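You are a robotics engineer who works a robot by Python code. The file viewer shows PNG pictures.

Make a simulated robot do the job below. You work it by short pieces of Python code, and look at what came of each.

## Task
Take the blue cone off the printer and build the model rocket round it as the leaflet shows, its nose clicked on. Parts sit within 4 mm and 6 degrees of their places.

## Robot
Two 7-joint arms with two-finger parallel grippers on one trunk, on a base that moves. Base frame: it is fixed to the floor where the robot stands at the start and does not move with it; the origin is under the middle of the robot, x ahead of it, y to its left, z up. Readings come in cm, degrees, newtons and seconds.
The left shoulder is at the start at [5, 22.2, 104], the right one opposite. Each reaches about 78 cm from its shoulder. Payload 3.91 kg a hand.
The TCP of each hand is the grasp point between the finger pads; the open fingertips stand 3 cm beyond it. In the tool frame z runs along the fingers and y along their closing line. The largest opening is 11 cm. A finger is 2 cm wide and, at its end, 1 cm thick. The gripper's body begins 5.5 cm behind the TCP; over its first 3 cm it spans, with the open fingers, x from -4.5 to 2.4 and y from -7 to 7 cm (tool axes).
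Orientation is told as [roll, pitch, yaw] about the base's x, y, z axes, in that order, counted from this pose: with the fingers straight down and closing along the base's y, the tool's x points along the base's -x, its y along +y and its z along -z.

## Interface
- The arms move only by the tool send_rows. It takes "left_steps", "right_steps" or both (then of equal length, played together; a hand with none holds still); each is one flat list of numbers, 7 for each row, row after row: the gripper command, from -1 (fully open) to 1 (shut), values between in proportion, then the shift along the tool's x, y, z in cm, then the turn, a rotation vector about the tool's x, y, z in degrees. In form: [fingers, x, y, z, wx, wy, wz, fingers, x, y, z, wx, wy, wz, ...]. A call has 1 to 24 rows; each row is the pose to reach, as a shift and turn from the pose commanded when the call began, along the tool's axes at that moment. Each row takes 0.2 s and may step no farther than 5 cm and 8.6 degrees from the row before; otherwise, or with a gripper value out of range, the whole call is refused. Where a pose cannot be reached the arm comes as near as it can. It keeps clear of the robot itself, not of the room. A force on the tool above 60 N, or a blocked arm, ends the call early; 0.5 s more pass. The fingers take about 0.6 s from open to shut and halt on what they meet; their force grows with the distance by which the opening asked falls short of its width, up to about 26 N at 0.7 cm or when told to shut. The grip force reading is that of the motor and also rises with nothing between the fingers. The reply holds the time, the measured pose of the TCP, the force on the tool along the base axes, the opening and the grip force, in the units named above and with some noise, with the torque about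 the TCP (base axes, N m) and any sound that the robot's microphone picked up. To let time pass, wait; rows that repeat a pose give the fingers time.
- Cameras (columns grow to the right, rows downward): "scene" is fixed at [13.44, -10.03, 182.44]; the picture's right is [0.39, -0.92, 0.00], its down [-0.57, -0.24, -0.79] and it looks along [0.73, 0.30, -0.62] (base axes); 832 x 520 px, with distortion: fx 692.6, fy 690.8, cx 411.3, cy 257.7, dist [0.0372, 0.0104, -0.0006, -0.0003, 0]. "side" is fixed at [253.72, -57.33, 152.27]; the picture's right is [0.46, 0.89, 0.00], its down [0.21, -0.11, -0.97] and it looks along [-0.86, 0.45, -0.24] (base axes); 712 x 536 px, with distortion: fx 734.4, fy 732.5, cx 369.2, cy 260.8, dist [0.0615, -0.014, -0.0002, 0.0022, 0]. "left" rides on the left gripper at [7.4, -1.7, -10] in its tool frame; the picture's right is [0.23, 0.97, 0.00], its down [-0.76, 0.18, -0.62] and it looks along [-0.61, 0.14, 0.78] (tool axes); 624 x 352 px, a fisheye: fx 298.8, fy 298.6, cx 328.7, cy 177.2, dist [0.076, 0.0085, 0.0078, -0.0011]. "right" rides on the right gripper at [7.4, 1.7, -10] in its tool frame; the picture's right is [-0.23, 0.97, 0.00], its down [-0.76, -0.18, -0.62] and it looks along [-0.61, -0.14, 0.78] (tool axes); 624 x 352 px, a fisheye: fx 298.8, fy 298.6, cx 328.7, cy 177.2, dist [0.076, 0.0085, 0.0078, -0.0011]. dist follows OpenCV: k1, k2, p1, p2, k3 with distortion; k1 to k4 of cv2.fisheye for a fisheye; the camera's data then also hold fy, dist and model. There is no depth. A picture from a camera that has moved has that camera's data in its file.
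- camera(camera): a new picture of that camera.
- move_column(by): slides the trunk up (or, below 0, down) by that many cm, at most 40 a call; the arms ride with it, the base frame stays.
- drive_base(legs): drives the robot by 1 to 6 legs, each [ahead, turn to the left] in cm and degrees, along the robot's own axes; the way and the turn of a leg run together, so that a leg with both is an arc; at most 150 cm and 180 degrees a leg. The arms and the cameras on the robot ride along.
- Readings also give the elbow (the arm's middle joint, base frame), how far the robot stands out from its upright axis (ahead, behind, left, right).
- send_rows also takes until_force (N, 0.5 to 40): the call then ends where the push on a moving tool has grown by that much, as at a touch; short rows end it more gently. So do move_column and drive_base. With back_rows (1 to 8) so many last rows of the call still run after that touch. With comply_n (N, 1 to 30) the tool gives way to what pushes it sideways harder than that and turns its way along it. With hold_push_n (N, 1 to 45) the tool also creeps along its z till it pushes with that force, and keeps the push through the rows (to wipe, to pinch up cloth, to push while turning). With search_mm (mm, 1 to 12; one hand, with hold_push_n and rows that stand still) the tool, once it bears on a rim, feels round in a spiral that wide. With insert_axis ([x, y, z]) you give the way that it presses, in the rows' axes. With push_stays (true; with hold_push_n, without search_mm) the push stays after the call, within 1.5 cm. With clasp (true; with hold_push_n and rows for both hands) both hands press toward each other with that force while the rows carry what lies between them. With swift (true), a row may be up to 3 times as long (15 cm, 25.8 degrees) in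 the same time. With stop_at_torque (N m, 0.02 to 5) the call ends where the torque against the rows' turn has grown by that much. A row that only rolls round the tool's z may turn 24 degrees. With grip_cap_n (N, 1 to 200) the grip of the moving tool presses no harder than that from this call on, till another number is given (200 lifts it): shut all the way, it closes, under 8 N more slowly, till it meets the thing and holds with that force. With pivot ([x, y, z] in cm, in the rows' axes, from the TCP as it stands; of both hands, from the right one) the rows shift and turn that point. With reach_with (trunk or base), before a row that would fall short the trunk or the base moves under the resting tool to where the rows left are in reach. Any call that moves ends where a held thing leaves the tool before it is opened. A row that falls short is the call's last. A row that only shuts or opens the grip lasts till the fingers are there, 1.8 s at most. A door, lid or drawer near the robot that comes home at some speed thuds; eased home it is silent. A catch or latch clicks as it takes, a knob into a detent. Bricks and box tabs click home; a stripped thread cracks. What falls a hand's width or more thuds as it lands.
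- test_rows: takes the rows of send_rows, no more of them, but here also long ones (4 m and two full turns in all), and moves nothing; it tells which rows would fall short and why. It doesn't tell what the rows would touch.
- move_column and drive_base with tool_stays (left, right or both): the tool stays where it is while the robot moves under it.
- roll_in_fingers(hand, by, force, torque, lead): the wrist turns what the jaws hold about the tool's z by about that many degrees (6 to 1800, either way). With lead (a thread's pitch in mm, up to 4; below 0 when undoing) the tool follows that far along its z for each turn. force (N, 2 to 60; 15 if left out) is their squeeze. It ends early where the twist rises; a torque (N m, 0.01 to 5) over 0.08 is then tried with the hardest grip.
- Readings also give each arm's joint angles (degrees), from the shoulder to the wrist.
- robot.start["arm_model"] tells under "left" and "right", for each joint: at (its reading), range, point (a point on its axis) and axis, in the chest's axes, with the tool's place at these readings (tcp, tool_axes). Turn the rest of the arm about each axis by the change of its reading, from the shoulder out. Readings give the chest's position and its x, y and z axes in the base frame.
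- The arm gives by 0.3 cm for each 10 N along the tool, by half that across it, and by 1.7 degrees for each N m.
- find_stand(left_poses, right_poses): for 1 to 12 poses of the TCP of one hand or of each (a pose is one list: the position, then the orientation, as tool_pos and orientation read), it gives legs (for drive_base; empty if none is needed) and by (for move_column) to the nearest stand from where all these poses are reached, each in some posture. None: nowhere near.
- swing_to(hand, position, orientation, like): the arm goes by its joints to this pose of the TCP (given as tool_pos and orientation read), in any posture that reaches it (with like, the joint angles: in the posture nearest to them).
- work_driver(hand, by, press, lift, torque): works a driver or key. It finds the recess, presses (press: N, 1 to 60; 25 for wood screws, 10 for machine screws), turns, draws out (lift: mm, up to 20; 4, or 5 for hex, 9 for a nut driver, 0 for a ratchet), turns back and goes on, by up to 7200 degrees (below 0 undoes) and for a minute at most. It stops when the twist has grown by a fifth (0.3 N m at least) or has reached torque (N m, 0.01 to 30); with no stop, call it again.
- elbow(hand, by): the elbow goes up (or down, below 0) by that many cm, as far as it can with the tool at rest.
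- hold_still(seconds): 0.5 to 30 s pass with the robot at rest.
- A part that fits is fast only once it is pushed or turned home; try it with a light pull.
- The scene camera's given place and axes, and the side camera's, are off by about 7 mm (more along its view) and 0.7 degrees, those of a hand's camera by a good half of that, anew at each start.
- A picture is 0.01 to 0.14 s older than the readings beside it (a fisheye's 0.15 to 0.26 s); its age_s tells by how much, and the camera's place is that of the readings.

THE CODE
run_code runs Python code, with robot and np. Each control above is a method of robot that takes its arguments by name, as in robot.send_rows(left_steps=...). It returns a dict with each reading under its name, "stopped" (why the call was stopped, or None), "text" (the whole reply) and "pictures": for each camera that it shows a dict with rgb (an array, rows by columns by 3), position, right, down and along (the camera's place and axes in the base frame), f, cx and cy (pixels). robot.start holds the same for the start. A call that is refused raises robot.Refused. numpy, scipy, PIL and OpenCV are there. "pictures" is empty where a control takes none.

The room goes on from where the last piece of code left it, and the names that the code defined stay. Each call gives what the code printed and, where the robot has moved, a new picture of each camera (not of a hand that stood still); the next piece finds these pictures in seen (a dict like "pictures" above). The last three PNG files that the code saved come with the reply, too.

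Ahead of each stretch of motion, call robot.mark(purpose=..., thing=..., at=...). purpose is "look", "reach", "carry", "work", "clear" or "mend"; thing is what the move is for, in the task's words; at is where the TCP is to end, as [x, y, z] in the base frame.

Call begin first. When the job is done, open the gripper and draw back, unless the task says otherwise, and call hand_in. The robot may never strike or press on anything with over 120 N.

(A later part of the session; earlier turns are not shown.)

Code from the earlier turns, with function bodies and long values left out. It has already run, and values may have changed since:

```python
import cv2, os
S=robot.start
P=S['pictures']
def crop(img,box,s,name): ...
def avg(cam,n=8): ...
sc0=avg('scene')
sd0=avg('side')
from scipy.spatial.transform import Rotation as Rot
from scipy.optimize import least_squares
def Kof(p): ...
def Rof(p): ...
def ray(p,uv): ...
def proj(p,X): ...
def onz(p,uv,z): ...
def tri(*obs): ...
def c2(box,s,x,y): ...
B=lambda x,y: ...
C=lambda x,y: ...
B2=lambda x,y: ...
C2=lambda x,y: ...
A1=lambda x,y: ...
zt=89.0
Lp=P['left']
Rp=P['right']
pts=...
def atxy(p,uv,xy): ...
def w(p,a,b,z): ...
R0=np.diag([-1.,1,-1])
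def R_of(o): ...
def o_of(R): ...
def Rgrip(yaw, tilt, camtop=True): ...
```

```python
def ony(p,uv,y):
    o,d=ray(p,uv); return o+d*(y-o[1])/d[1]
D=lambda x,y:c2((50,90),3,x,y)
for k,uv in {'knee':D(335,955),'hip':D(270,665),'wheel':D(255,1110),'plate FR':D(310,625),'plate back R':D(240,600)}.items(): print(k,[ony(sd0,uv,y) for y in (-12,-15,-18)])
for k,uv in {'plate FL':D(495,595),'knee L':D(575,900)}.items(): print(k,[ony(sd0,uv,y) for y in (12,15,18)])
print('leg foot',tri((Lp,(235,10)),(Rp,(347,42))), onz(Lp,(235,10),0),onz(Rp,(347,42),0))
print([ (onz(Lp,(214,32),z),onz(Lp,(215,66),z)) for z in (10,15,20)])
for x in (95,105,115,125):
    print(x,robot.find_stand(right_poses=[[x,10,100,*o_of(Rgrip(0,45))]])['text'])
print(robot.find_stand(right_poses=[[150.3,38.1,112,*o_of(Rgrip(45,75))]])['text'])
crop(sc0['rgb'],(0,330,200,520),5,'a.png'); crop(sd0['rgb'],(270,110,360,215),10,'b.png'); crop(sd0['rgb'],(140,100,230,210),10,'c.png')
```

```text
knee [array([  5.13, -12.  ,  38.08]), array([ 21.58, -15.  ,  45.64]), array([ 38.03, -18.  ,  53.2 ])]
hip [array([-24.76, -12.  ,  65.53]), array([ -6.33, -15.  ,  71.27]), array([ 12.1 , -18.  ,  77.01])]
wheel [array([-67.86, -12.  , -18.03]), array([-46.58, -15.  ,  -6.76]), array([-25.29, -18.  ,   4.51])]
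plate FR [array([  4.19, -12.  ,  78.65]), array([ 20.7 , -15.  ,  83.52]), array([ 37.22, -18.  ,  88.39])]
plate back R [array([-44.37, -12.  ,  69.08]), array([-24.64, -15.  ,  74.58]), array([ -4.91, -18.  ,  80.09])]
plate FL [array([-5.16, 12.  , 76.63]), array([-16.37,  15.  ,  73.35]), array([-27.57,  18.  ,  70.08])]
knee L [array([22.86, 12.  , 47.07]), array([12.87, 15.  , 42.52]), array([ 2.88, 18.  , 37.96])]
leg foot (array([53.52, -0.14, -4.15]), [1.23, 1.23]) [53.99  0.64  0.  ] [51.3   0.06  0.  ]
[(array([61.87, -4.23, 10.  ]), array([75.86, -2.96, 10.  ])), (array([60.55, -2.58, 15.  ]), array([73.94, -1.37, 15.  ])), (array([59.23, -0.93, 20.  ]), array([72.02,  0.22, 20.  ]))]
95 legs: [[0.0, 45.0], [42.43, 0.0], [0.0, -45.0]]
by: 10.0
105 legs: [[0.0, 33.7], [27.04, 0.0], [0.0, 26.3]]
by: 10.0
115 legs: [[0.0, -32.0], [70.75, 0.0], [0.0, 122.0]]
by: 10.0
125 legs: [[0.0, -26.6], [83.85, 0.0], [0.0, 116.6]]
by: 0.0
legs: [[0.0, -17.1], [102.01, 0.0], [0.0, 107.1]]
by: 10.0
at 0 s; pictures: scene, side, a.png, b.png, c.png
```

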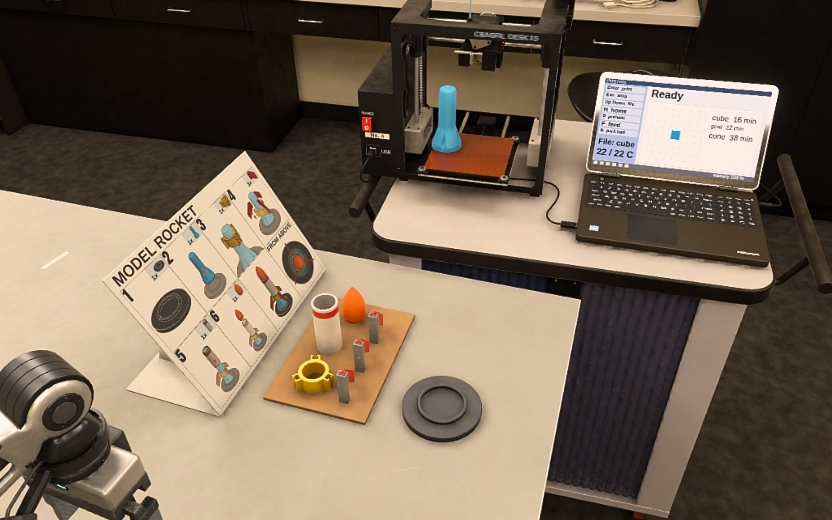

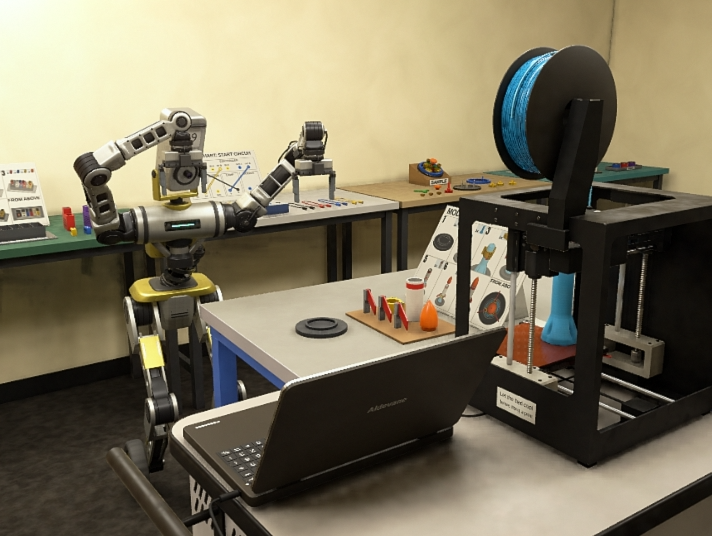

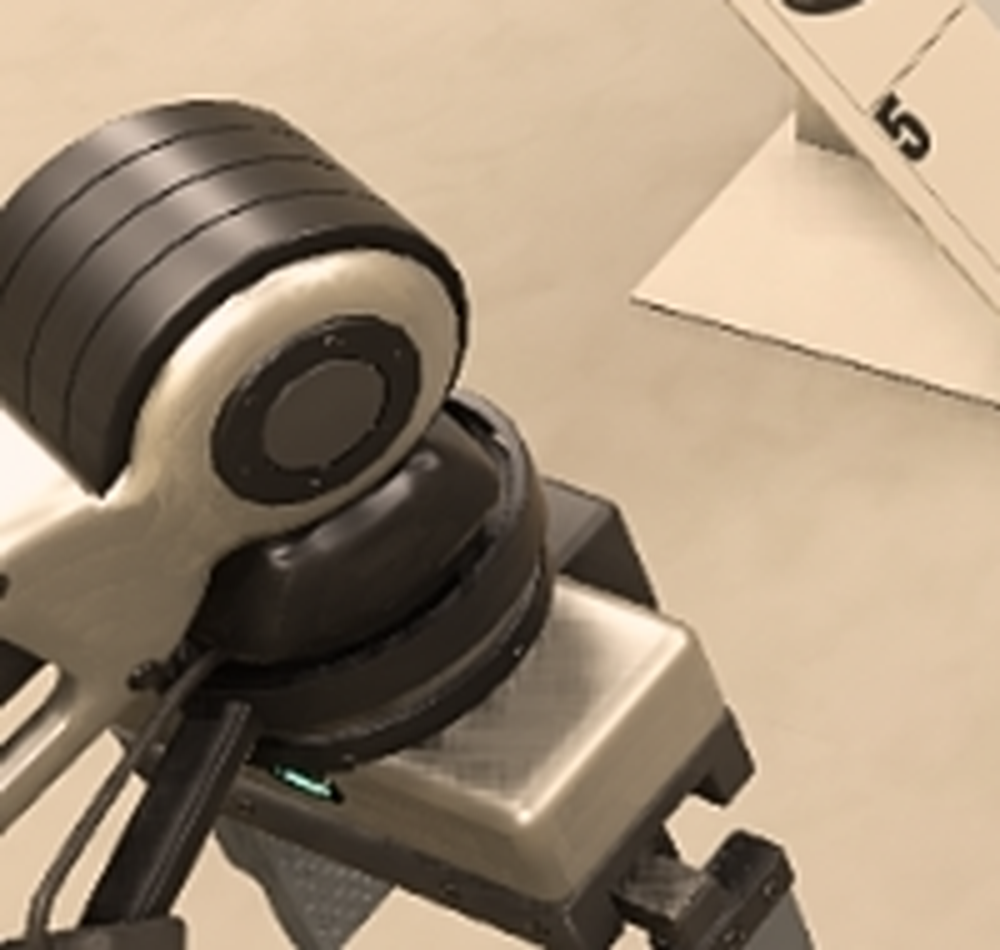

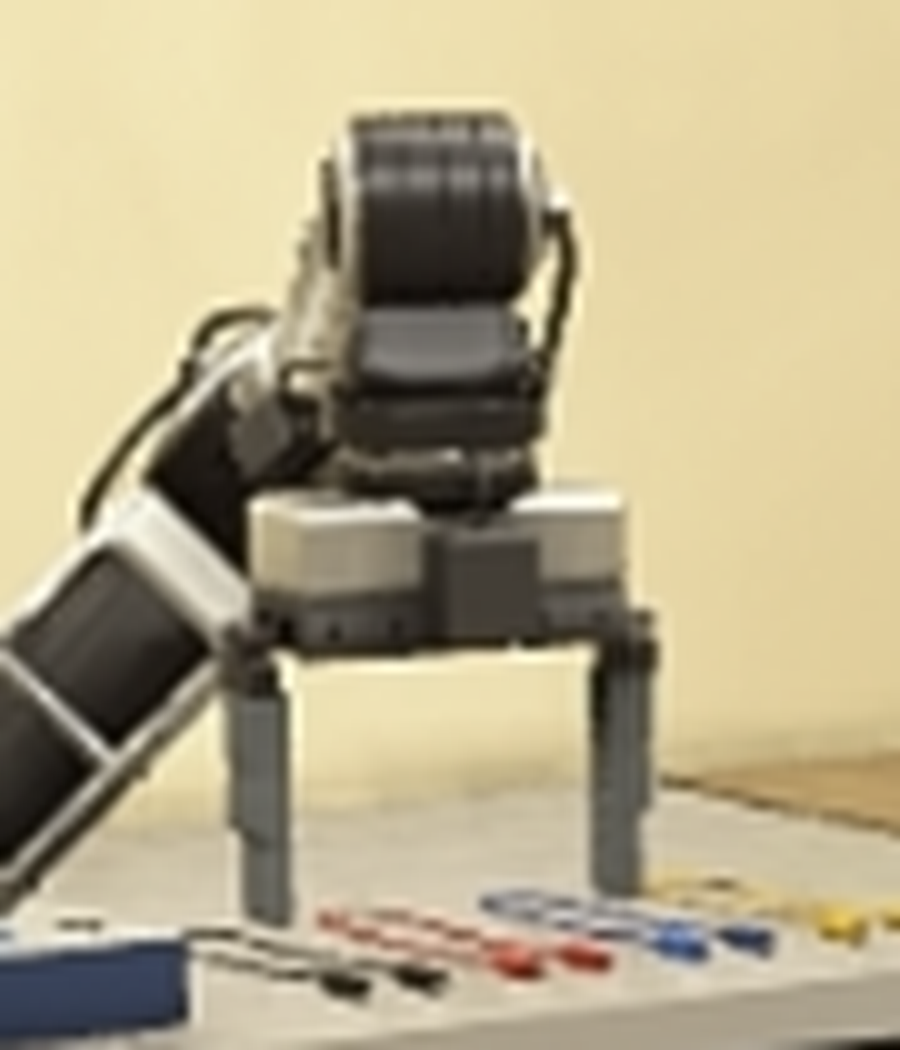

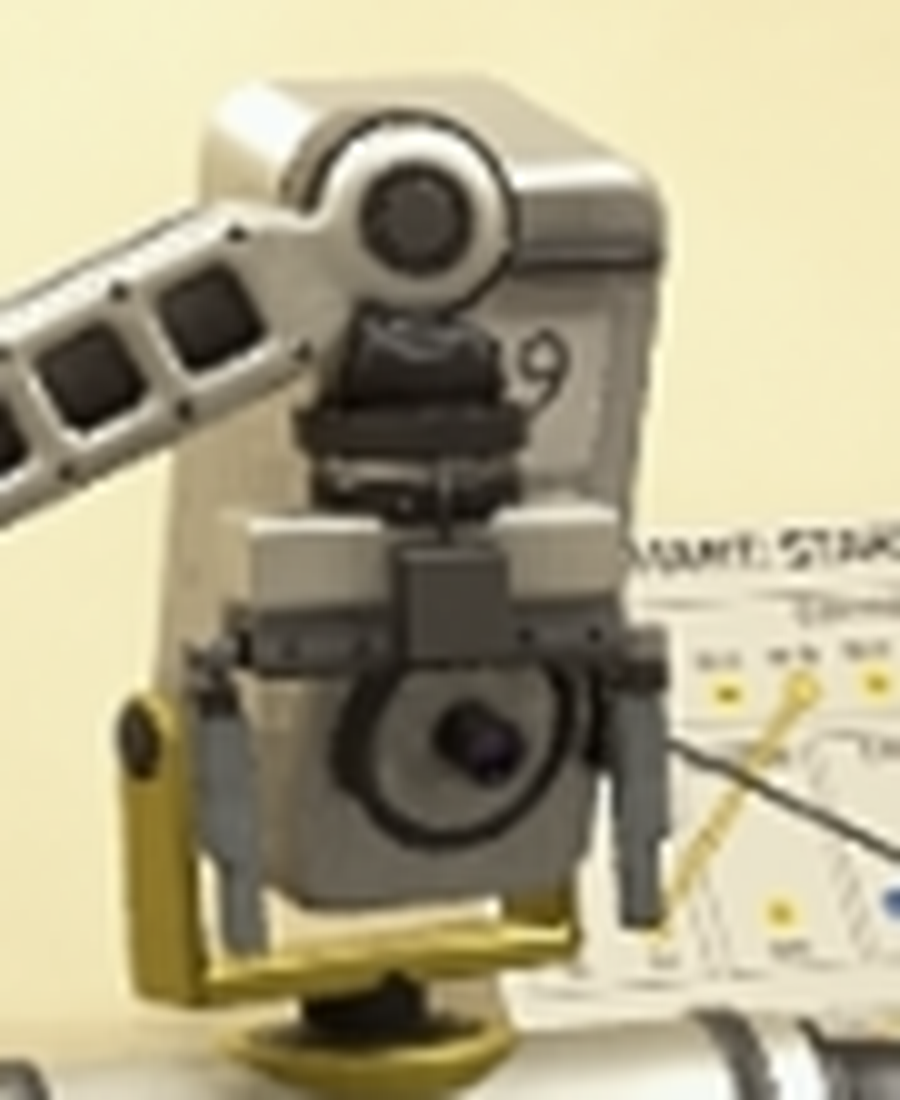

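```python
AM=S['arm_model']
def fk(h,q,full=False):
    m=AM[h]; R=np.eye(3); t=np.zeros(3); pts=[]
    for i in range(7):
        a=np.array(m['axis'][i]);a=a/np.linalg.norm(a);p=np.array(m['point'][i]); pts.append(R@p+t)
        th=np.radians(q[i]-m['at'][i]); Kx=np.array([[0,-a[2],a[1]],[a[2],0,-a[0]],[-a[1],a[0],0]])
        Ri=np.eye(3)+np.sin(th)*Kx+(1-np.cos(th))*Kx@Kx
        t=R@(p-Ri@p)+t; R=R@Ri
    T=R@np.array(m['tcp'])+t; A=R@np.array(m['tool_axes']).T
    return (T,A,np.array(pts)) if full else (T,A)
def chest(st):
    x,y,hd,z=st; return np.array([x,y,z]),Rot.from_euler('z',hd,degrees=True).as_matrix()
def ik(h,st,p,R,q0,wc=0.0):
    c,Rc=chest(st); pl=Rc.T@(np.array(p)-c); Rl=Rc.T@R; rg=np.array(AM[h]['range']); mid=rg.mean(1);hw=(rg[:,1]-rg[:,0])/2
    q0=np.clip(q0,rg[:,0]+.5,rg[:,1]-.5)
    def f(q):
        T,A=fk(h,q); return np.r_[T-pl,30*Rot.from_matrix(A@Rl.T).as_rotvec(),0.002*(q-q0),wc*((q-mid)/hw)**5]
    r=least_squares(f,q0,bounds=(rg[:,0],rg[:,1]),max_nfev=60); q=r.x
    T,A,pts=fk(h,q,True)
    return q,np.linalg.norm(r.fun[:6]),float(np.min(np.minimum(q-rg[:,0],rg[:,1]-q))),Rc@pts[3]+c
print(fk('right',AM['right']['at']))
rng=np.random.default_rng(0)
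def sols(h,st,p,R,n=10):
    rg=np.array(AM[h]['range']); out=[]
    for i in range(n):
        q,e,m,el=ik(h,st,p,R,rng.uniform(rg[:,0],rg[:,1]),0.3)
        if e<0.15: out.append((m,q,el))
    out.sort(key=lambda a:-a[0]); return out
pad=np.array([86.9,15.0])
def finpose(a,tilt): 
    d=np.array([np.cos(np.radians(a)),np.sin(np.radians(a))]); return [*(pad+6*d),97.5],Rgrip(a+180,tilt)
keys={'cone':([150.3,38.1,112],Rgrip(45,75)),'cone pad':([*pad,99.5],Rgrip(120,75)),'collar':([84,37,93],Rgrip(110,40)),'tube':([92.5,39.6,99],Rgrip(110,50)),'nose':([101.3,38.7,93],Rgrip(100,50)),'nose on':([*pad,112],Rgrip(120,50)),
'fin1':([85,31,95],Rgrip(185,25)),'fin3':([100,32.4,95],Rgrip(185,25))}
for a in (-170,-110,-50,10,70,130): keys['slot%d'%a]=finpose(a,25)
import time
t0=time.time()
st=(96,-24,95,116)
for k,(p,R) in keys.items():
    s=sols('right',st,p,R,8); print(k,len(s))
    for m,q,el in s[:3]: print('    ',round(m),q.round(),el.round())
print(time.time()-t0)
```

```text
(array([27.77, -2.74, 15.93]), array([[-1.,  0.,  0.],
       [ 0.,  1.,  0.],
       [-0.,  0., -1.]]))
cone 7
     42 [  45.   52.  -15.   83.   -2.  -68. -130.] [140.  -1. 104.]
     22 [  43.   35.    7.   83.  -14.  -65. -150.] [133.   2. 100.]
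     18 [ -42.  128.   14.   83. -146.   51.  112.] [140.  -1. 129.]
cone pad 1
     0 [ 122.  -14. -138.  128. -164.   83.  153.] [107.   7. 130.]
collar 2
     21 [  66.   -2.  -66.   61.   29.  -68. -136.] [112.  10. 105.]
     19 [  96.   -4. -120.   61. -109.   43.   68.] [111.  12. 118.]
tube 3
     34 [  95.   17. -106.   79. -130.   47.   70.] [122.  12. 118.]
     31 [ 101.   15. -116.   79. -127.   43.   75.] [121.  12. 121.]
     19 [  73.   17.  -73.   79. -145.   62.   50.] [122.  11. 108.]
nose 3
     17 [  81.   30.  -98.   88. -147.   55.   76.] [128.  10. 112.]
     0 [ 31. -22.   4.  88. -17. -68. 172.] [105.  -2.  93.]
     0 [ 31. -22.   4.  88. -17. -68. 172.] [105.  -2.  93.]
nose on 3
     21 [ 137.   12. -112.  123. -111.   55.  100.] [120.   4. 137.]
     21 [ 100.   16.  -81.  123. -125.   88.   82.] [121.  12. 121.]
     21 [ 121.   16.  -99.  123. -116.   70.   93.] [122.   8. 131.]
fin1 6
     25 [ 82.   2. -83.  50.  97. -72. 134.] [114.  12. 112.]
     25 [ 90.   2. -99.  50. -66.  65. -48.] [114.  13. 116.]
     25 [  90.    2. -100.   50.  116.  -65.  132.] [114.  13. 116.]
fin3 2
     40 [ 82.  26. -82.  66. -79.  75. -53.] [127.  11. 112.]
     34 [ 75.  25. -71.  66. -88.  81. -53.] [126.  11. 110.]
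slot-170 0
slot-110 4
     14 [ 101.   -9. -100.  101. -100.   94.  134.] [109.  11. 121.]
     13 [ 106.  -10. -104.  101.  -96.   89.  135.] [108.  10. 123.]
     13 [ 107.  -10. -104.  101.   85.  -88.  -45.] [108.  10. 124.]
slot-50 2
     19 [  79.   20.  -83.  125. -120.   89.   68.] [124.  12. 111.]
     19 [  73.   19.  -78.  125. -123.   94.   64.] [123.  11. 108.]
slot10 2
     37 [ 74.  29. -74. 106. -92.  78. -21.] [128.  10. 109.]
     17 [ 103.   29. -107.  106.  108.  -53.  155.] [128.  10. 121.]
slot70 4
     27 [  94.    5.  -99.   62.  -58.   88. -101.] [116.  13. 118.]
     26 [ 102.    3. -115.   62.  -43.   81. -106.] [115.  12. 121.]
     18 [ 84.   5. -83.  62. -73.  97. -97.] [116.  13. 113.]
slot130 0
4.577147960662842
at 0 s; pictures: none, as the robot has not moved
```

```python
def finpose(a,tilt): 
    d=np.array([np.cos(np.radians(a)),np.sin(np.radians(a))]); return [*(pad+(5.4+3*np.sin(np.radians(tilt)))*d),97.5],Rgrip(a+180,tilt)
def scan(st,h='right',dz=0):
    out={}
    for sgn in (1,-1):
        q=np.array([90,20,-90,100,-92,78,-21.])
        for a in np.arange(5,5+sgn*160,sgn*15):
            p,R=finpose(a,20); p[2]+=dz; q,e,m,el=ik(h,st,p,R,q,0.3); out[a]=(round(m) if e<0.1 else -1)
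    return [out[a] for a in sorted(out)]
print(list(range(-145,160,15)))
for st in [(96,-24,95,116),(96,-24,95,124),(90,-24,95,116),(90,-24,95,124),(90,-26,80,120),(96,-24,110,120),(84,-24,95,120)]:
    print(st,scan(st))
for st in [(96,-24,95,116),(96,-24,95,124),(90,-24,95,116),(90,-24,95,122),(92,-26,80,120)]:
  print(st)
  for yaw in (25,40,55):
    r=[]
    for tilt in (65,75,85):
        q,e,m,el=ik('right',st,[150.3,38.1,112],Rgrip(yaw,tilt),np.array([95,30,-100,70,-140,50,70.]),0.3); r.append((round(m) if e<.1 else -1,q.round().astype(int).tolist()))
    print('  ',yaw,r)
```

```text
[-145, -130, -115, -100, -85, -70, -55, -40, -25, -10, 5, 20, 35, 50, 65, 80, 95, 110, 125, 140, 155]
(96, -24, 95, 116) [5, 9, 13, 18, 25, 25, 22, 21, 24, 29, 36, 41, 38, 34, 30, 23, 15, 8, 2, -1, -1]
(96, -24, 95, 124) [6, 9, 13, 18, 24, 27, 24, 24, 27, 32, 39, 46, 41, 37, 31, 22, 14, 6, 0, -1, -1]
(90, -24, 95, 116) [15, 19, 23, 25, 19, 14, 12, 13, 17, 23, 30, 38, 37, 34, 30, 27, 23, 20, 17, 11, 2]
(90, -24, 95, 124) [13, 19, 23, 28, 21, 17, 15, 16, 20, 25, 33, 41, 41, 37, 33, 30, 27, 21, 17, 10, 1]
(90, -26, 80, 120) [1, 6, 11, 17, 23, 30, 29, 31, 36, 43, 41, 36, 30, 22, 13, 2, -1, -1, -1, -1, -1]
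(96, -24, 110, 120) [7, 14, 23, 27, 19, 14, 10, 10, 12, 16, 23, 30, 39, 38, 34, 31, 28, 25, 22, 20, 10]
(84, -24, 95, 120) [12, 20, 22, 15, 10, 7, 6, 8, 13, 19, 27, 35, 38, 34, 31, 29, 26, 24, 22, 13, 4]
(96, -24, 95, 116)
   25 [(22, [109, 56, -114, 67, -142, 78, 88]), (13, [110, 56, -121, 71, -151, 79, 97]), (5, [110, 54, -128, 72, -159, 80, 106])]
   40 [(19, [108, 65, -109, 77, -145, 68, 79]), (7, [110, 66, -116, 81, -157, 67, 90]), (0, [122, 60, -142, 82, -164, 66, 110])]
   55 [(22, [103, 73, -99, 81, -142, 54, 65]), (5, [100, 75, -101, 85, -159, 51, 79]), (-1, [132, 67, -147, 85, -164, 48, 103])]
(96, -24, 95, 124)
   25 [(19, [100, 56, -116, 67, -145, 74, 98]), (10, [101, 54, -123, 69, -154, 76, 108]), (4, [100, 51, -130, 68, -160, 79, 117])]
   40 [(13, [100, 65, -112, 77, -151, 63, 91]), (1, [102, 64, -121, 79, -163, 64, 104]), (-1, [112, 54, -147, 77, -164, 66, 124])]
   55 [(12, [93, 73, -102, 81, -152, 48, 78]), (-1, [121, 66, -147, 83, -164, 45, 109]), (-1, [119, 60, -147, 80, -164, 50, 114])]
(90, -24, 95, 116)
   25 [(22, [107, 57, -113, 57, -142, 69, 82]), (12, [108, 58, -120, 62, -152, 69, 93]), (4, [109, 57, -128, 64, -160, 70, 104])]
   40 [(21, [107, 67, -107, 67, -143, 58, 72]), (7, [107, 68, -114, 72, -157, 56, 86]), (-1, [123, 62, -147, 73, -164, 55, 111])]
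   55 [(28, [102, 74, -98, 70, -136, 45, 55]), (9, [97, 77, -97, 75, -155, 40, 72]), (-1, [115, 75, -123, 75, -164, 37, 88])]
(90, -24, 95, 122)
   25 [(20, [101, 58, -114, 58, -144, 66, 90]), (11, [101, 57, -122, 61, -153, 67, 102]), (2, [101, 55, -130, 61, -162, 69, 113])]
   40 [(17, [100, 67, -109, 67, -147, 54, 81]), (2, [101, 67, -117, 71, -162, 54, 97]), (-1, [113, 58, -147, 69, -164, 55, 119])]
   55 [(21, [94, 74, -99, 70, -143, 40, 65]), (-1, [95, 75, -106, 74, -164, 37, 87]), (-1, [122, 66, -147, 71, -164, 37, 107])]
(92, -26, 80, 120)
   25 [(-1, [92, 14, -110, 9, -130, 53, 72]), (16, [91, 17, -119, 18, -139, 53, 88]), (16, [90, 16, -127, 20, -148, 55, 101])]
   40 [(30, [97, 31, -110, 39, -134, 48, 74]), (16, [98, 32, -120, 45, -148, 47, 94]), (4, [98, 31, -130, 46, -160, 49, 112])]
   55 [(32, [96, 40, -104, 47, -132, 36, 61]), (9, [96, 42, -111, 53, -155, 33, 87]), (-1, [106, 32, -147, 52, -164, 33, 126])]
at 0 s; pictures: none, as the robot has not moved
```

```python
def fwd(s,legs):
    x,y,h=s
    for L,t in legs:
        a=np.radians(h);b=np.radians(t)
        if abs(b)<1e-6: x+=L*np.cos(a);y+=L*np.sin(a)
        else: x+=L/b*(np.sin(a+b)-np.sin(a)); y+=-L/b*(np.cos(a+b)-np.cos(a))
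        h+=t
    return np.array([x,y,h])
s0=S['robot x, y, heading']
r=least_squares(lambda v:fwd(s0,[[10,-52],[v[0],0],[v[1],147]])[:2]-[91,-25],[55,60]); print(r.x, fwd(s0,[[10,-52],[r.x[0],0]]))
last=dict(S)
def show(r,keys=None):
    global last
    last.update({k:v for k,v in r.items() if k!='pictures'}); print(r['text'])
robot.mark(purpose='reach',thing='blue cone',at=[91,3,134])
show(robot.move_column(by=14))
show(robot.drive_base(legs=[[10,-52],[float(r.x[0]),0]]))
```

```text
[51.59 73.34] [ 40.   -45.09 -52.  ]
t: 2.3
left_tool_pos: [38.43, 36.02, 130.44]
left_orientation: [0.0, 0.0, 0.2]
left_wrist_force: [0.3, 0.5, -0.2]
left_torque: [0.01, 0.01, -0.03]
left_opening: 10.99
left_grip_force: 0.0
left_joint angles: [-14.5, 136.3, 34.7, 78.2, 133.1, -108.3, 16.1]
left_elbow: [11.96, 42.01, 139.0]
right_tool_pos: [27.92, -2.7, 133.89]
right_orientation: [0.1, 0.0, -0.1]
right_wrist_force: [-0.3, -0.2, 0.3]
right_torque: [-0.02, -0.01, 0.03]
right_opening: 11.0
right_grip_force: 0.0
right_joint angles: [136.0, 15.1, -75.0, 84.6, -43.5, 115.0, -93.2]
right_elbow: [24.94, -28.02, 139.05]
trunk travel left (down, up): [-42.2, 6.0]
robot x, y, heading: [-0.45, -0.2, -0.0]
stands out: [43.0, 29.3, 49.1, 34.7]
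chest position: [-0.03, -0.05, 117.93]
chest axes: [[1.0, 0.0, -0.0001], [0.0, 1.0, 0.0], [0.0001, 0.0, 1.0]]
t: 7.9
left_tool_pos: [93.08, -52.19, 130.48]
left_orientation: [0.0, 0.0, -51.0]
left_wrist_force: [0.5, -0.1, 0.0]
left_torque: [-0.01, 0.01, 0.03]
left_opening: 10.99
left_grip_force: 0.1
left_joint angles: [-14.5, 136.3, 34.7, 78.2, 133.2, -108.3, 16.1]
left_elbow: [81.19, -27.95, 139.18]
right_tool_pos: [56.24, -68.12, 133.93]
right_orientation: [0.1, 0.0, -51.2]
right_wrist_force: [0.6, 0.2, -0.6]
right_torque: [0.02, -0.06, -0.01]
right_opening: 11.0
right_grip_force: 0.0
right_joint angles: [136.0, 15.1, -75.0, 84.5, -43.4, 115.1, -93.2]
right_elbow: [34.63, -81.68, 139.38]
trunk travel left (down, up): [-42.1, 6.1]
robot x, y, heading: [40.91, -44.83, -50.8]
stands out: [43.0, 29.3, 49.1, 34.7]
chest position: [40.96, -44.66, 117.92]
chest axes: [[0.6271, -0.7789, -0.0003], [0.7789, 0.6271, 0.0], [0.0002, -0.0002, 1.0]]
at 8 s; pictures: scene, right, left, side
```

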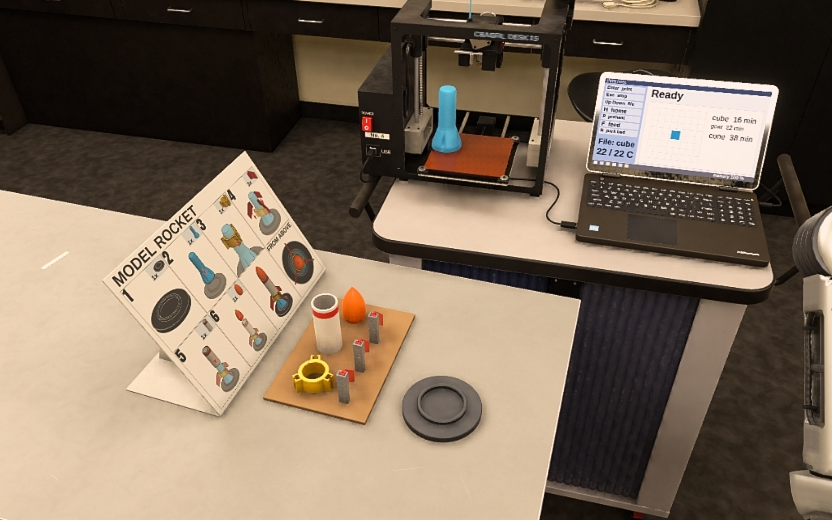

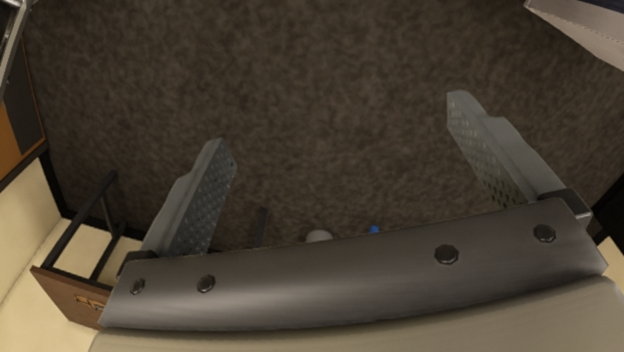

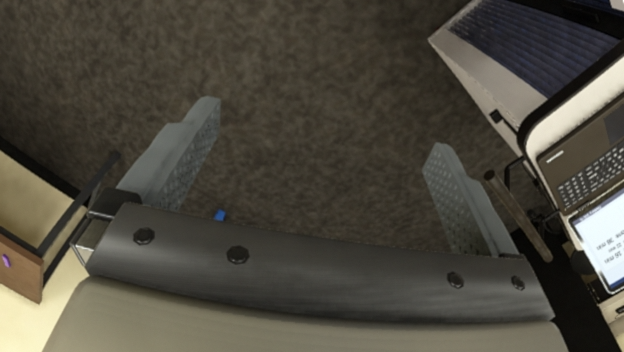

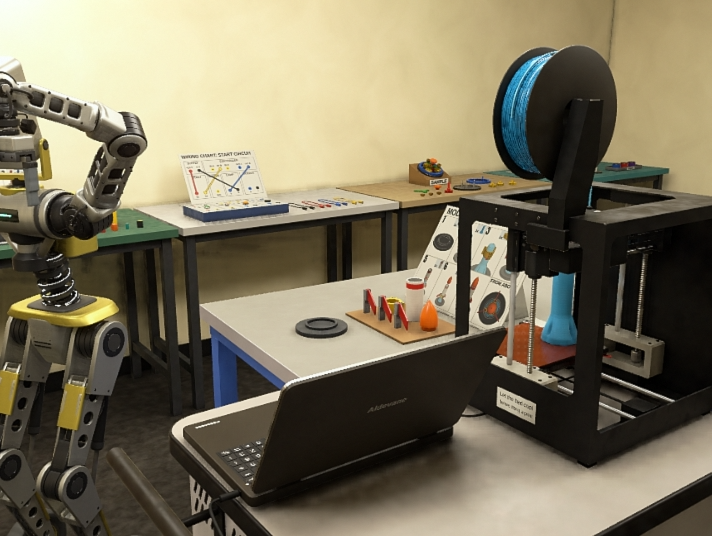

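```python
s0=last['robot x, y, heading']; T=95-s0[2]
r=least_squares(lambda v:fwd(s0,[[v[0],T/2],[v[1],T/2]])[:2]-[91,-25.5],[36,36]); print(r.x)
show(robot.drive_base(legs=[[float(r.x[0]),T/2],[float(r.x[1]),T/2]]))
```

```text
[36.57 34.89]
t: 18.7
left_tool_pos: [57.09, 11.22, 130.55]
left_orientation: [0.0, -0.1, 87.1]
left_wrist_force: [0.1, 0.3, 0.1]
left_torque: [-0.01, 0.01, -0.01]
left_opening: 10.99
left_grip_force: 0.0
left_joint angles: [-14.5, 136.3, 34.7, 78.2, 133.2, -108.3, 16.1]
left_elbow: [49.57, -14.81, 139.06]
right_tool_pos: [95.14, -1.69, 133.95]
right_orientation: [0.1, 0.0, 87.1]
right_wrist_force: [-0.3, -0.1, -0.1]
right_torque: [0.02, -0.03, 0.02]
right_opening: 11.0
right_grip_force: 0.0
right_joint angles: [136.0, 15.1, -74.9, 84.6, -43.4, 115.1, -93.2]
right_elbow: [120.27, -5.9, 139.32]
trunk travel left (down, up): [-42.2, 6.1]
robot x, y, heading: [91.12, -29.13, 87.0]
stands out: [43.0, 29.3, 49.1, 34.7]
chest position: [90.88, -29.22, 117.98]
chest axes: [[0.0524, 0.9986, 0.0], [-0.9986, 0.0524, 0.0], [0.0, 0.0, 1.0]]
stops so far: 1
stopped in leg 2: the robot was blocked (the scanner: something stands in the base's way); the commanded pose is now the measured one
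at 19 s; pictures: scene, right, left, side
```

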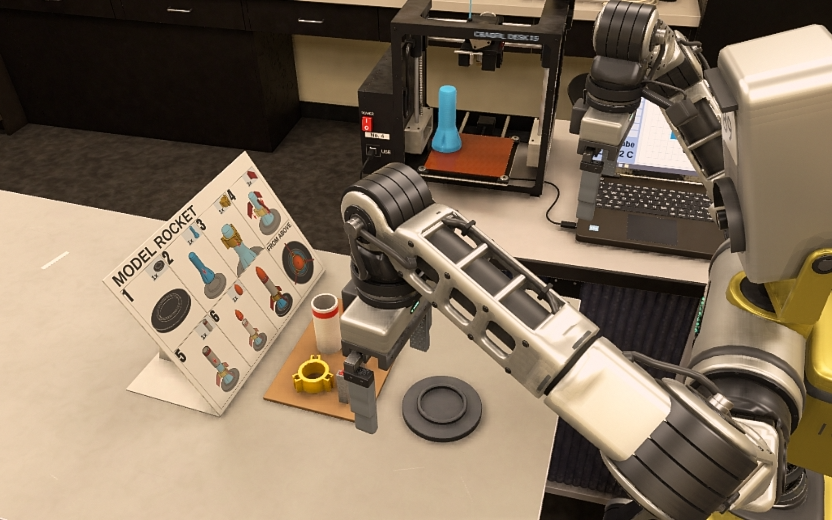

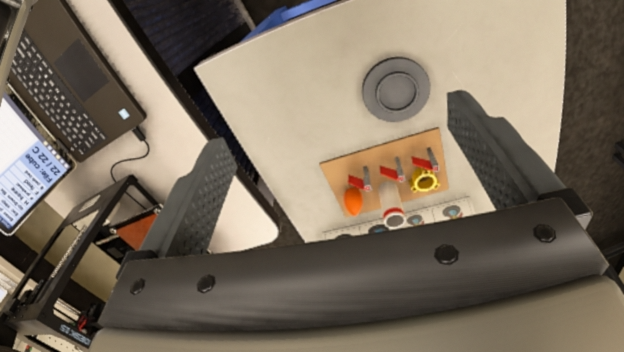

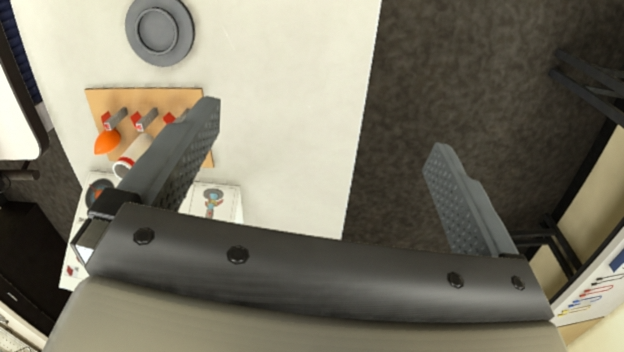

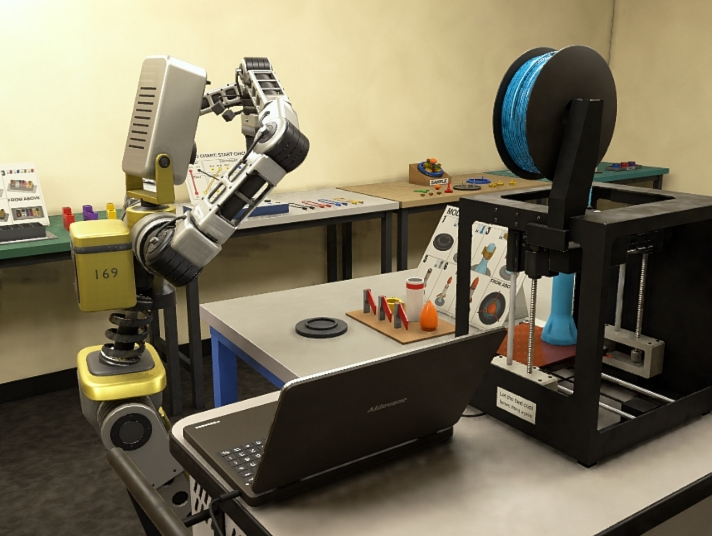

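```python
pics1={k:avg(k,5) for k in ('left','right')}
def zax(h,t): return Rgrip(h,t)[:,2]
for st in [(90.9,-29.2,87,118),(90.9,-27.2,96.4,118),(90.9,-29.2,96,118)]:
    print(st)
    for k,(h,p,R,q0) in {'cone':('right',[150.3,38.1,112]-1.5*zax(45,62),Rgrip(45,62),[95,30,-100,70,-140,50,70.]),
      'conepad':('right',[*pad,99.5]-1.5*zax(120,62),Rgrip(120,62),[90,15,-90,110,-130,80,90.]),
      'conepad150':('right',[*pad,99.5]-1.5*zax(150,62),Rgrip(150,62),[90,15,-90,110,-130,80,90.]),
      'fin1':('right',[84.2,31,92.9]-3*zax(185,20),Rgrip(185,20),[90,2,-99,50,-66,65,-48.]),
      'collarL':('left',[84,38,92]-2.4*zax(50,32),Rgrip(50,32),[90,15,90,60,110,60,-60.]),
      'collarLpad':('left',[*pad,98]-2.4*zax(35,32),Rgrip(35,32),[90,15,90,60,110,60,-60.]),
      'tubeL':('left',[92.5,39.6,98.5]-1.5*zax(50,55),Rgrip(50,55),[90,15,90,60,110,60,-60.]),
      'nose':('right',[101.3,38.7,92.5]-1.5*zax(120,45),Rgrip(120,45),[95,30,-100,70,-140,50,70.])}.items():
        q,e,m,el=ik(h,st,p,R,np.array(q0),0.3); print('  ',k,round(e,2),round(m),q.round(),el.round())
    print(scan(st))
crop(pics1['right']['rgb'],(310,45,470,235),6,'a.png'); crop(pics1['left']['rgb'],(70,0,260,190),6,'b.png')
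```

```text
(90.9, -29.2, 87, 118)
   cone 0.0 35 [ 100.   42. -105.   41. -129.   47.   61.] [133.  -3. 121.]
   conepad 0.47 0 [ 105.   14. -122.  123. -164.   62.  112.] [120.   3. 125.]
   conepad150 0.0 28 [  69.   35.  -85.  116. -136.   33.   32.] [130.  -2. 109.]
   fin1 2.08 3 [ 86. -20. -93.   8. -71.  77. -72.] [103.   2. 116.]
   collarL 0.02 0 [104. -23. 144.  56.  84.  46. -75.] [ 81.   4. 123.]
   collarLpad 12.15 0 [ 128.  -23.  147.  109.   94.   74. -129.] [ 81.  -1. 134.]
   tubeL 3.28 0 [102. -23. 147.  49. 109.  42. -91.] [ 81.   4. 122.]
   nose 0.0 44 [  78.   21.  -90.   59. -105.   36.   10.] [124.   2. 112.]
[6, 11, 16, 22, 29, 32, 30, 32, 37, 44, 42, 39, 34, 28, 18, 5, -1, -1, -1, -1, -1]
(90.9, -27.2, 96.4, 118)
   cone 0.0 26 [ 104.   67. -104.   64. -138.   55.   66.] [137.  -4. 121.]
   conepad 0.47 0 [ 121.    7. -138.  134. -164.   69.  138.] [112.   7. 132.]
   conepad150 0.01 15 [  55.   47.  -72.  129. -144.   42.   35.] [131.   1. 106.]
   fin1 0.0 30 [ 88.   7. -96.  45. -71.  72. -53.] [111.  10. 117.]
   collarL 2.99 0 [ 82. -16.  91.   2. 107.  59. -40.] [ 71.   5. 114.]
   collarLpad 17.21 0 [ 122.  -23.  147.   97.   90.   80. -126.] [ 76.   1. 131.]
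   tubeL 4.56 0 [ 82. -21. 100.   2. 115.  40. -48.] [ 74.   4. 114.]
   nose 0.0 48 [  82.   41.  -98.   80. -116.   34.   31.] [128.   6. 114.]
[16, 20, 25, 31, 24, 20, 18, 20, 23, 29, 37, 41, 37, 33, 29, 25, 21, 17, 13, 3, -1]
(90.9, -29.2, 96, 118)
   cone 0.0 28 [ 103.   61. -105.   56. -136.   52.   65.] [136.  -4. 121.]
   conepad 0.68 0 [ 115.   15. -133.  130. -164.   66.  126.] [116.   6. 129.]
   conepad150 0.0 20 [  60.   47.  -76.  124. -141.   38.   34.] [131.  -1. 108.]
   fin1 0.0 23 [ 87.  -0. -95.  30. -70.  75. -62.] [107.   7. 116.]
   collarL 1.4 0 [ 82. -15.  91.   2. 107.  57. -40.] [ 71.   3. 114.]
   collarLpad 16.33 0 [ 119.  -23.  147.   87.   88.   78. -117.] [ 76.  -0. 130.]
   tubeL 2.92 0 [ 82. -21. 100.   2. 115.  39. -49.] [ 74.   2. 114.]
   nose 0.0 51 [  81.   37.  -96.   73. -111.   34.   23.] [126.   4. 114.]
[16, 20, 25, 32, 28, 24, 22, 24, 28, 34, 43, 40, 36, 32, 28, 23, 18, 12, 6, -1, -1]
at 19 s; pictures: a.png, b.png
```

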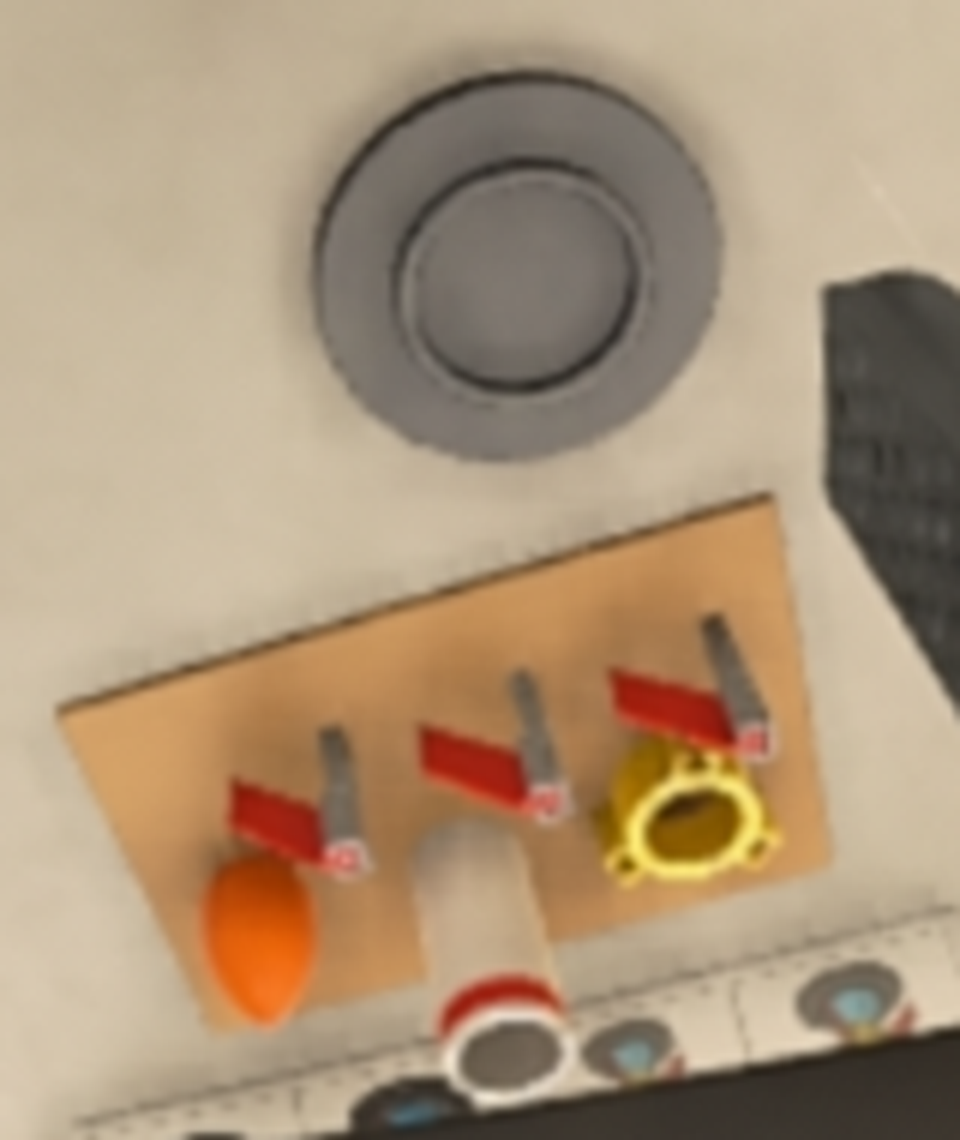

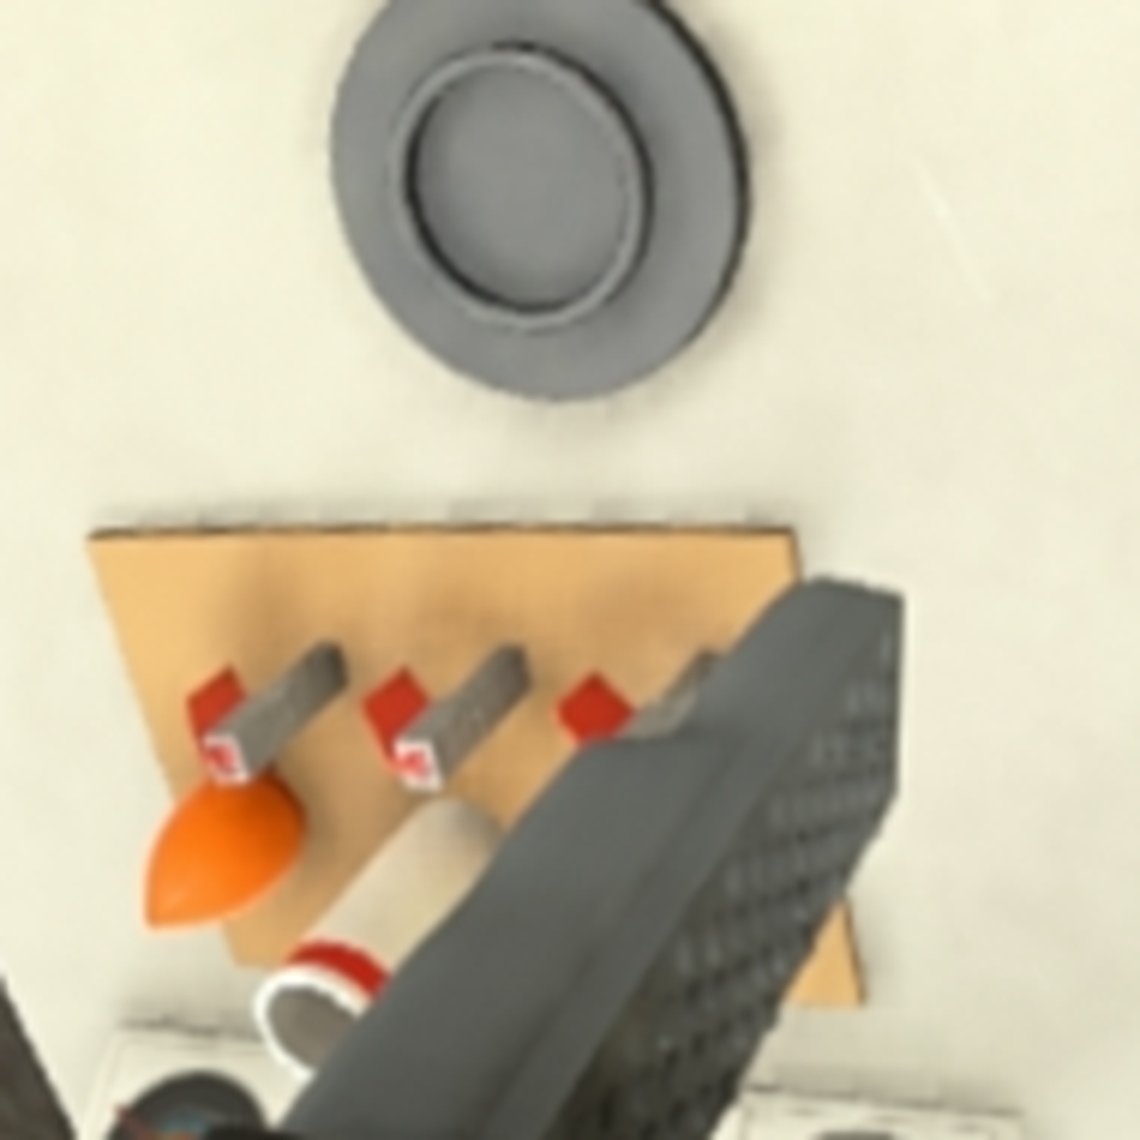

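```python
st=(90.9,-27.2,96.4,118)
for k,(h,p,R) in {'collarL':('left',[84,38,92]-2.4*zax(50,32),Rgrip(50,32)),
      'collarLpad':('left',[*pad,98]-2.4*zax(35,32),Rgrip(35,32)),
      'collarLpadHi':('left',[*pad,110]-2.4*zax(35,32),Rgrip(35,32)),
      'tubeL':('left',[92.5,39.6,98.5]-1.5*zax(50,55),Rgrip(50,55)),
      'tubeLpad':('left',[*pad,107]-1.5*zax(30,55),Rgrip(30,55))}.items():
    s=sols(h,st,p,R,14); print(k,len(s))
    for m,q,el in s[:5]: print('    ',round(m),q.round(),el.round())
```

```text
collarL 6
     31 [ 84.   8. -96.  47. -85.  49.  -9.] [ 63.   4. 115.]
     30 [  73.    7.  -68.   47. -110.   61.  -11.] [ 64.   4. 110.]
     14 [ 59.  -9. -18.  47.  26. -77. 154.] [ 70.   2. 104.]
     9 [ 58. -14.  -6.  47.  14. -79. 148.] [ 73.   1. 104.]
     8 [ 57. -15.  -3.  47.  11. -79. 147.] [ 73.   1. 104.]
collarLpad 7
     28 [  94.   34.  -98.  116. -103.   54.   25.] [ 50.  -1. 119.]
     28 [ 108.   31. -114.  116.  -97.   41.   28.] [ 52.  -1. 125.]
     26 [  53.   24.  -52.  116. -121.   89.   10.] [ 55.  -3. 102.]
     21 [  48.   20.  -47.  116. -125.   94.    7.] [ 57.  -4. 100.]
     3 [  34.    1.  -27.  116.   36. -112.  169.] [67. -7. 94.]
collarLpadHi 8
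     32 [ 98.  33. -79. 112. -89.  71.  21.] [ 51.  -1. 122.]
     32 [ 120.   32. -105.  112.  -75.   52.   17.] [ 52.  -4. 131.]
     32 [ 125.   31. -110.  112.  -71.   48.   16.] [ 52.  -4. 133.]
     29 [ 132.   28. -118.  112.  -64.   42.   12.] [ 53.  -6. 135.]
     13 [  98.   33.  -79.  112.   91.  -71. -159.] [ 51.  -1. 122.]
tubeL 6
     21 [  61.   -2.  -46.   55. -132.   49.  -10.] [ 68.   2. 105.]
     18 [  59.   -5.  -38.   55. -137.   52.  -14.] [ 69.   2. 104.]
     12 [ 55. -10. -27.  55.  35. -56. 160.] [ 71.   1. 103.]
     11 [ 56.  -9. -28.  55.  35. -56. 161.] [ 71.   1. 103.]
     10 [ 54. -13. -21.  55.  30. -58. 157.] [ 73.   0. 103.]
tubeLpad 9
     21 [  62.   39.  -56.  123. -109.   59.    9.] [ 48.  -5. 108.]
     21 [  63.   40.  -58.  123. -109.   58.    9.] [ 48.  -5. 108.]
     21 [  56.   36.  -50.  123. -111.   64.    7.] [ 50.  -5. 105.]
     16 [ 111.   43. -112.  123.   79.  -22. -156.] [ 47.  -5. 126.]
     7 [ 134.   29. -140.  123.  139.    2.  157.] [ 53.  -6. 136.]
at 19 s; pictures: none, as the robot has not moved
```

```python
show(robot.drive_base(legs=[[2.0,9.0]]))
```

```text
t: 20.9
left_tool_pos: [56.26, 10.86, 130.54]
left_orientation: [0.1, 0.0, 88.1]
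left_wrist_force: [-0.3, 0.2, 0.5]
left_torque: [-0.02, 0.0, 0.01]
left_opening: 10.99
left_grip_force: 0.1
left_joint angles: [-14.5, 136.3, 34.7, 78.2, 133.2, -108.3, 16.1]
left_elbow: [49.34, -15.2, 138.86]
right_tool_pos: [94.46, -1.26, 133.91]
right_orientation: [0.1, 0.0, 87.9]
right_wrist_force: [-1.2, 0.4, -0.6]
right_torque: [-0.03, -0.03, -0.01]
right_opening: 11.0
right_grip_force: 0.1
right_joint angles: [136.0, 15.1, -74.9, 84.6, -43.4, 115.1, -93.2]
right_elbow: [119.84, -4.92, 139.18]
trunk travel left (down, up): [-42.2, 6.1]
robot x, y, heading: [91.14, -28.82, 88.3]
stands out: [43.0, 29.3, 49.1, 34.7]
chest position: [90.87, -28.9, 117.93]
chest axes: [[0.0354, 0.9994, 0.0], [-0.9994, 0.0354, 0.0], [0.0, 0.0, 1.0]]
stops so far: 2
stopped in leg 1: the robot was blocked (the scanner: something stands in the base's way); the commanded pose is now the measured one
at 21 s; pictures: scene, right, left, side
```

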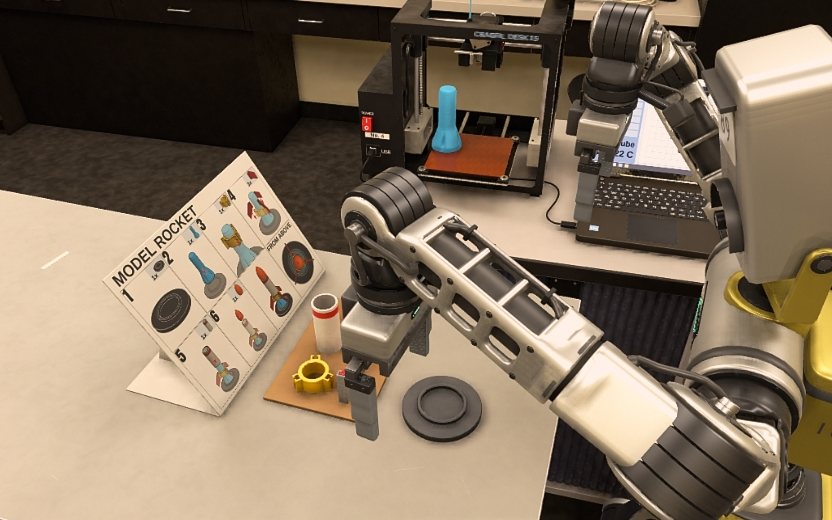

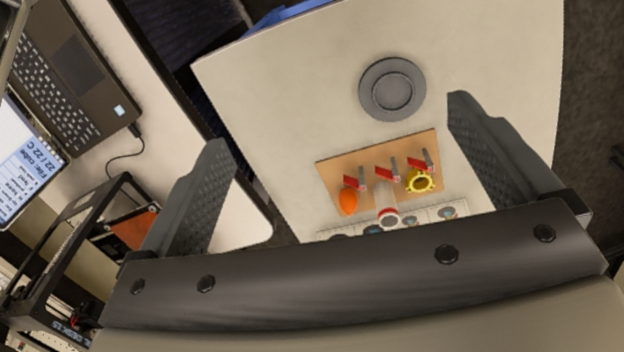

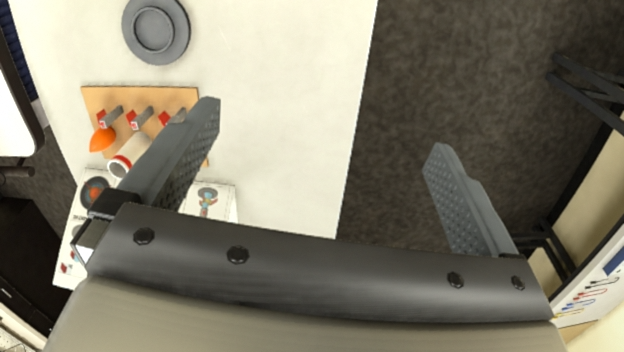

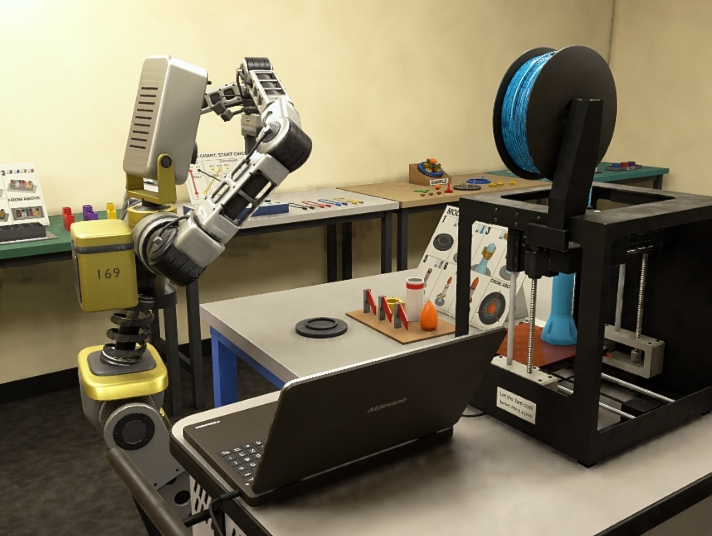

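```python
def pose6(p,R): return [float(v) for v in (*p,*o_of(R))]
fin1=pose6([84.2,31,92.9]-3*zax(185,20),Rgrip(185,20))
col=pose6([84,38,92]-2.4*zax(50,32),Rgrip(50,32))
cone=pose6([150.3,38.1,112]-1.5*zax(45,62),Rgrip(45,62))
def fs(**k):
    r=robot.find_stand(**k)
    print(r['legs'],r['by'],None if r['legs'] is None else fwd(last['robot x, y, heading'],r['legs']))
fs(right_poses=[fin1]); fs(right_poses=[fin1,cone]); fs(left_poses=[col],right_poses=[fin1,cone]); fs(left_poses=[col])
for y in (33,36,39,42,45):
    fs(right_poses=[pose6([112,y,98],Rgrip(90,0))])
for y in (33,36,39,42,45):
    fs(right_poses=[pose6([112,y,98],Rgrip(90,0))],left_poses=[pose6([68,y-4,98],Rgrip(90,0))])
```

```text
[[-7.5, 0.0], [0.0, 60.0]] 0.0 [ 90.92 -36.32 148.3 ]
[[0.0, 45.0], [-10.61, 0.0], [0.0, 15.0]] 0.0 [ 98.42 -36.54 148.3 ]
None None None
[[-7.5, 0.0], [0.0, -60.0]] 0.0 [ 90.92 -36.32  28.3 ]
[[0.0, 45.0], [-10.61, 0.0], [0.0, 15.0]] 0.0 [ 98.42 -36.54 148.3 ]
[[0.0, 45.0], [-10.61, 0.0], [0.0, 15.0]] 0.0 [ 98.42 -36.54 148.3 ]
[[0.0, 45.0], [-10.61, 0.0], [0.0, 15.0]] 0.0 [ 98.42 -36.54 148.3 ]
[[0.0, -21.8], [121.17, 0.0], [0.0, -38.2]] 0.0 [139.46  82.3   28.3 ]
[[0.0, -21.8], [121.17, 0.0], [0.0, -38.2]] 0.0 [139.46  82.3   28.3 ]
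None None None
None None None
None None None
None None None
None None None
at 21 s; pictures: scene, side
```

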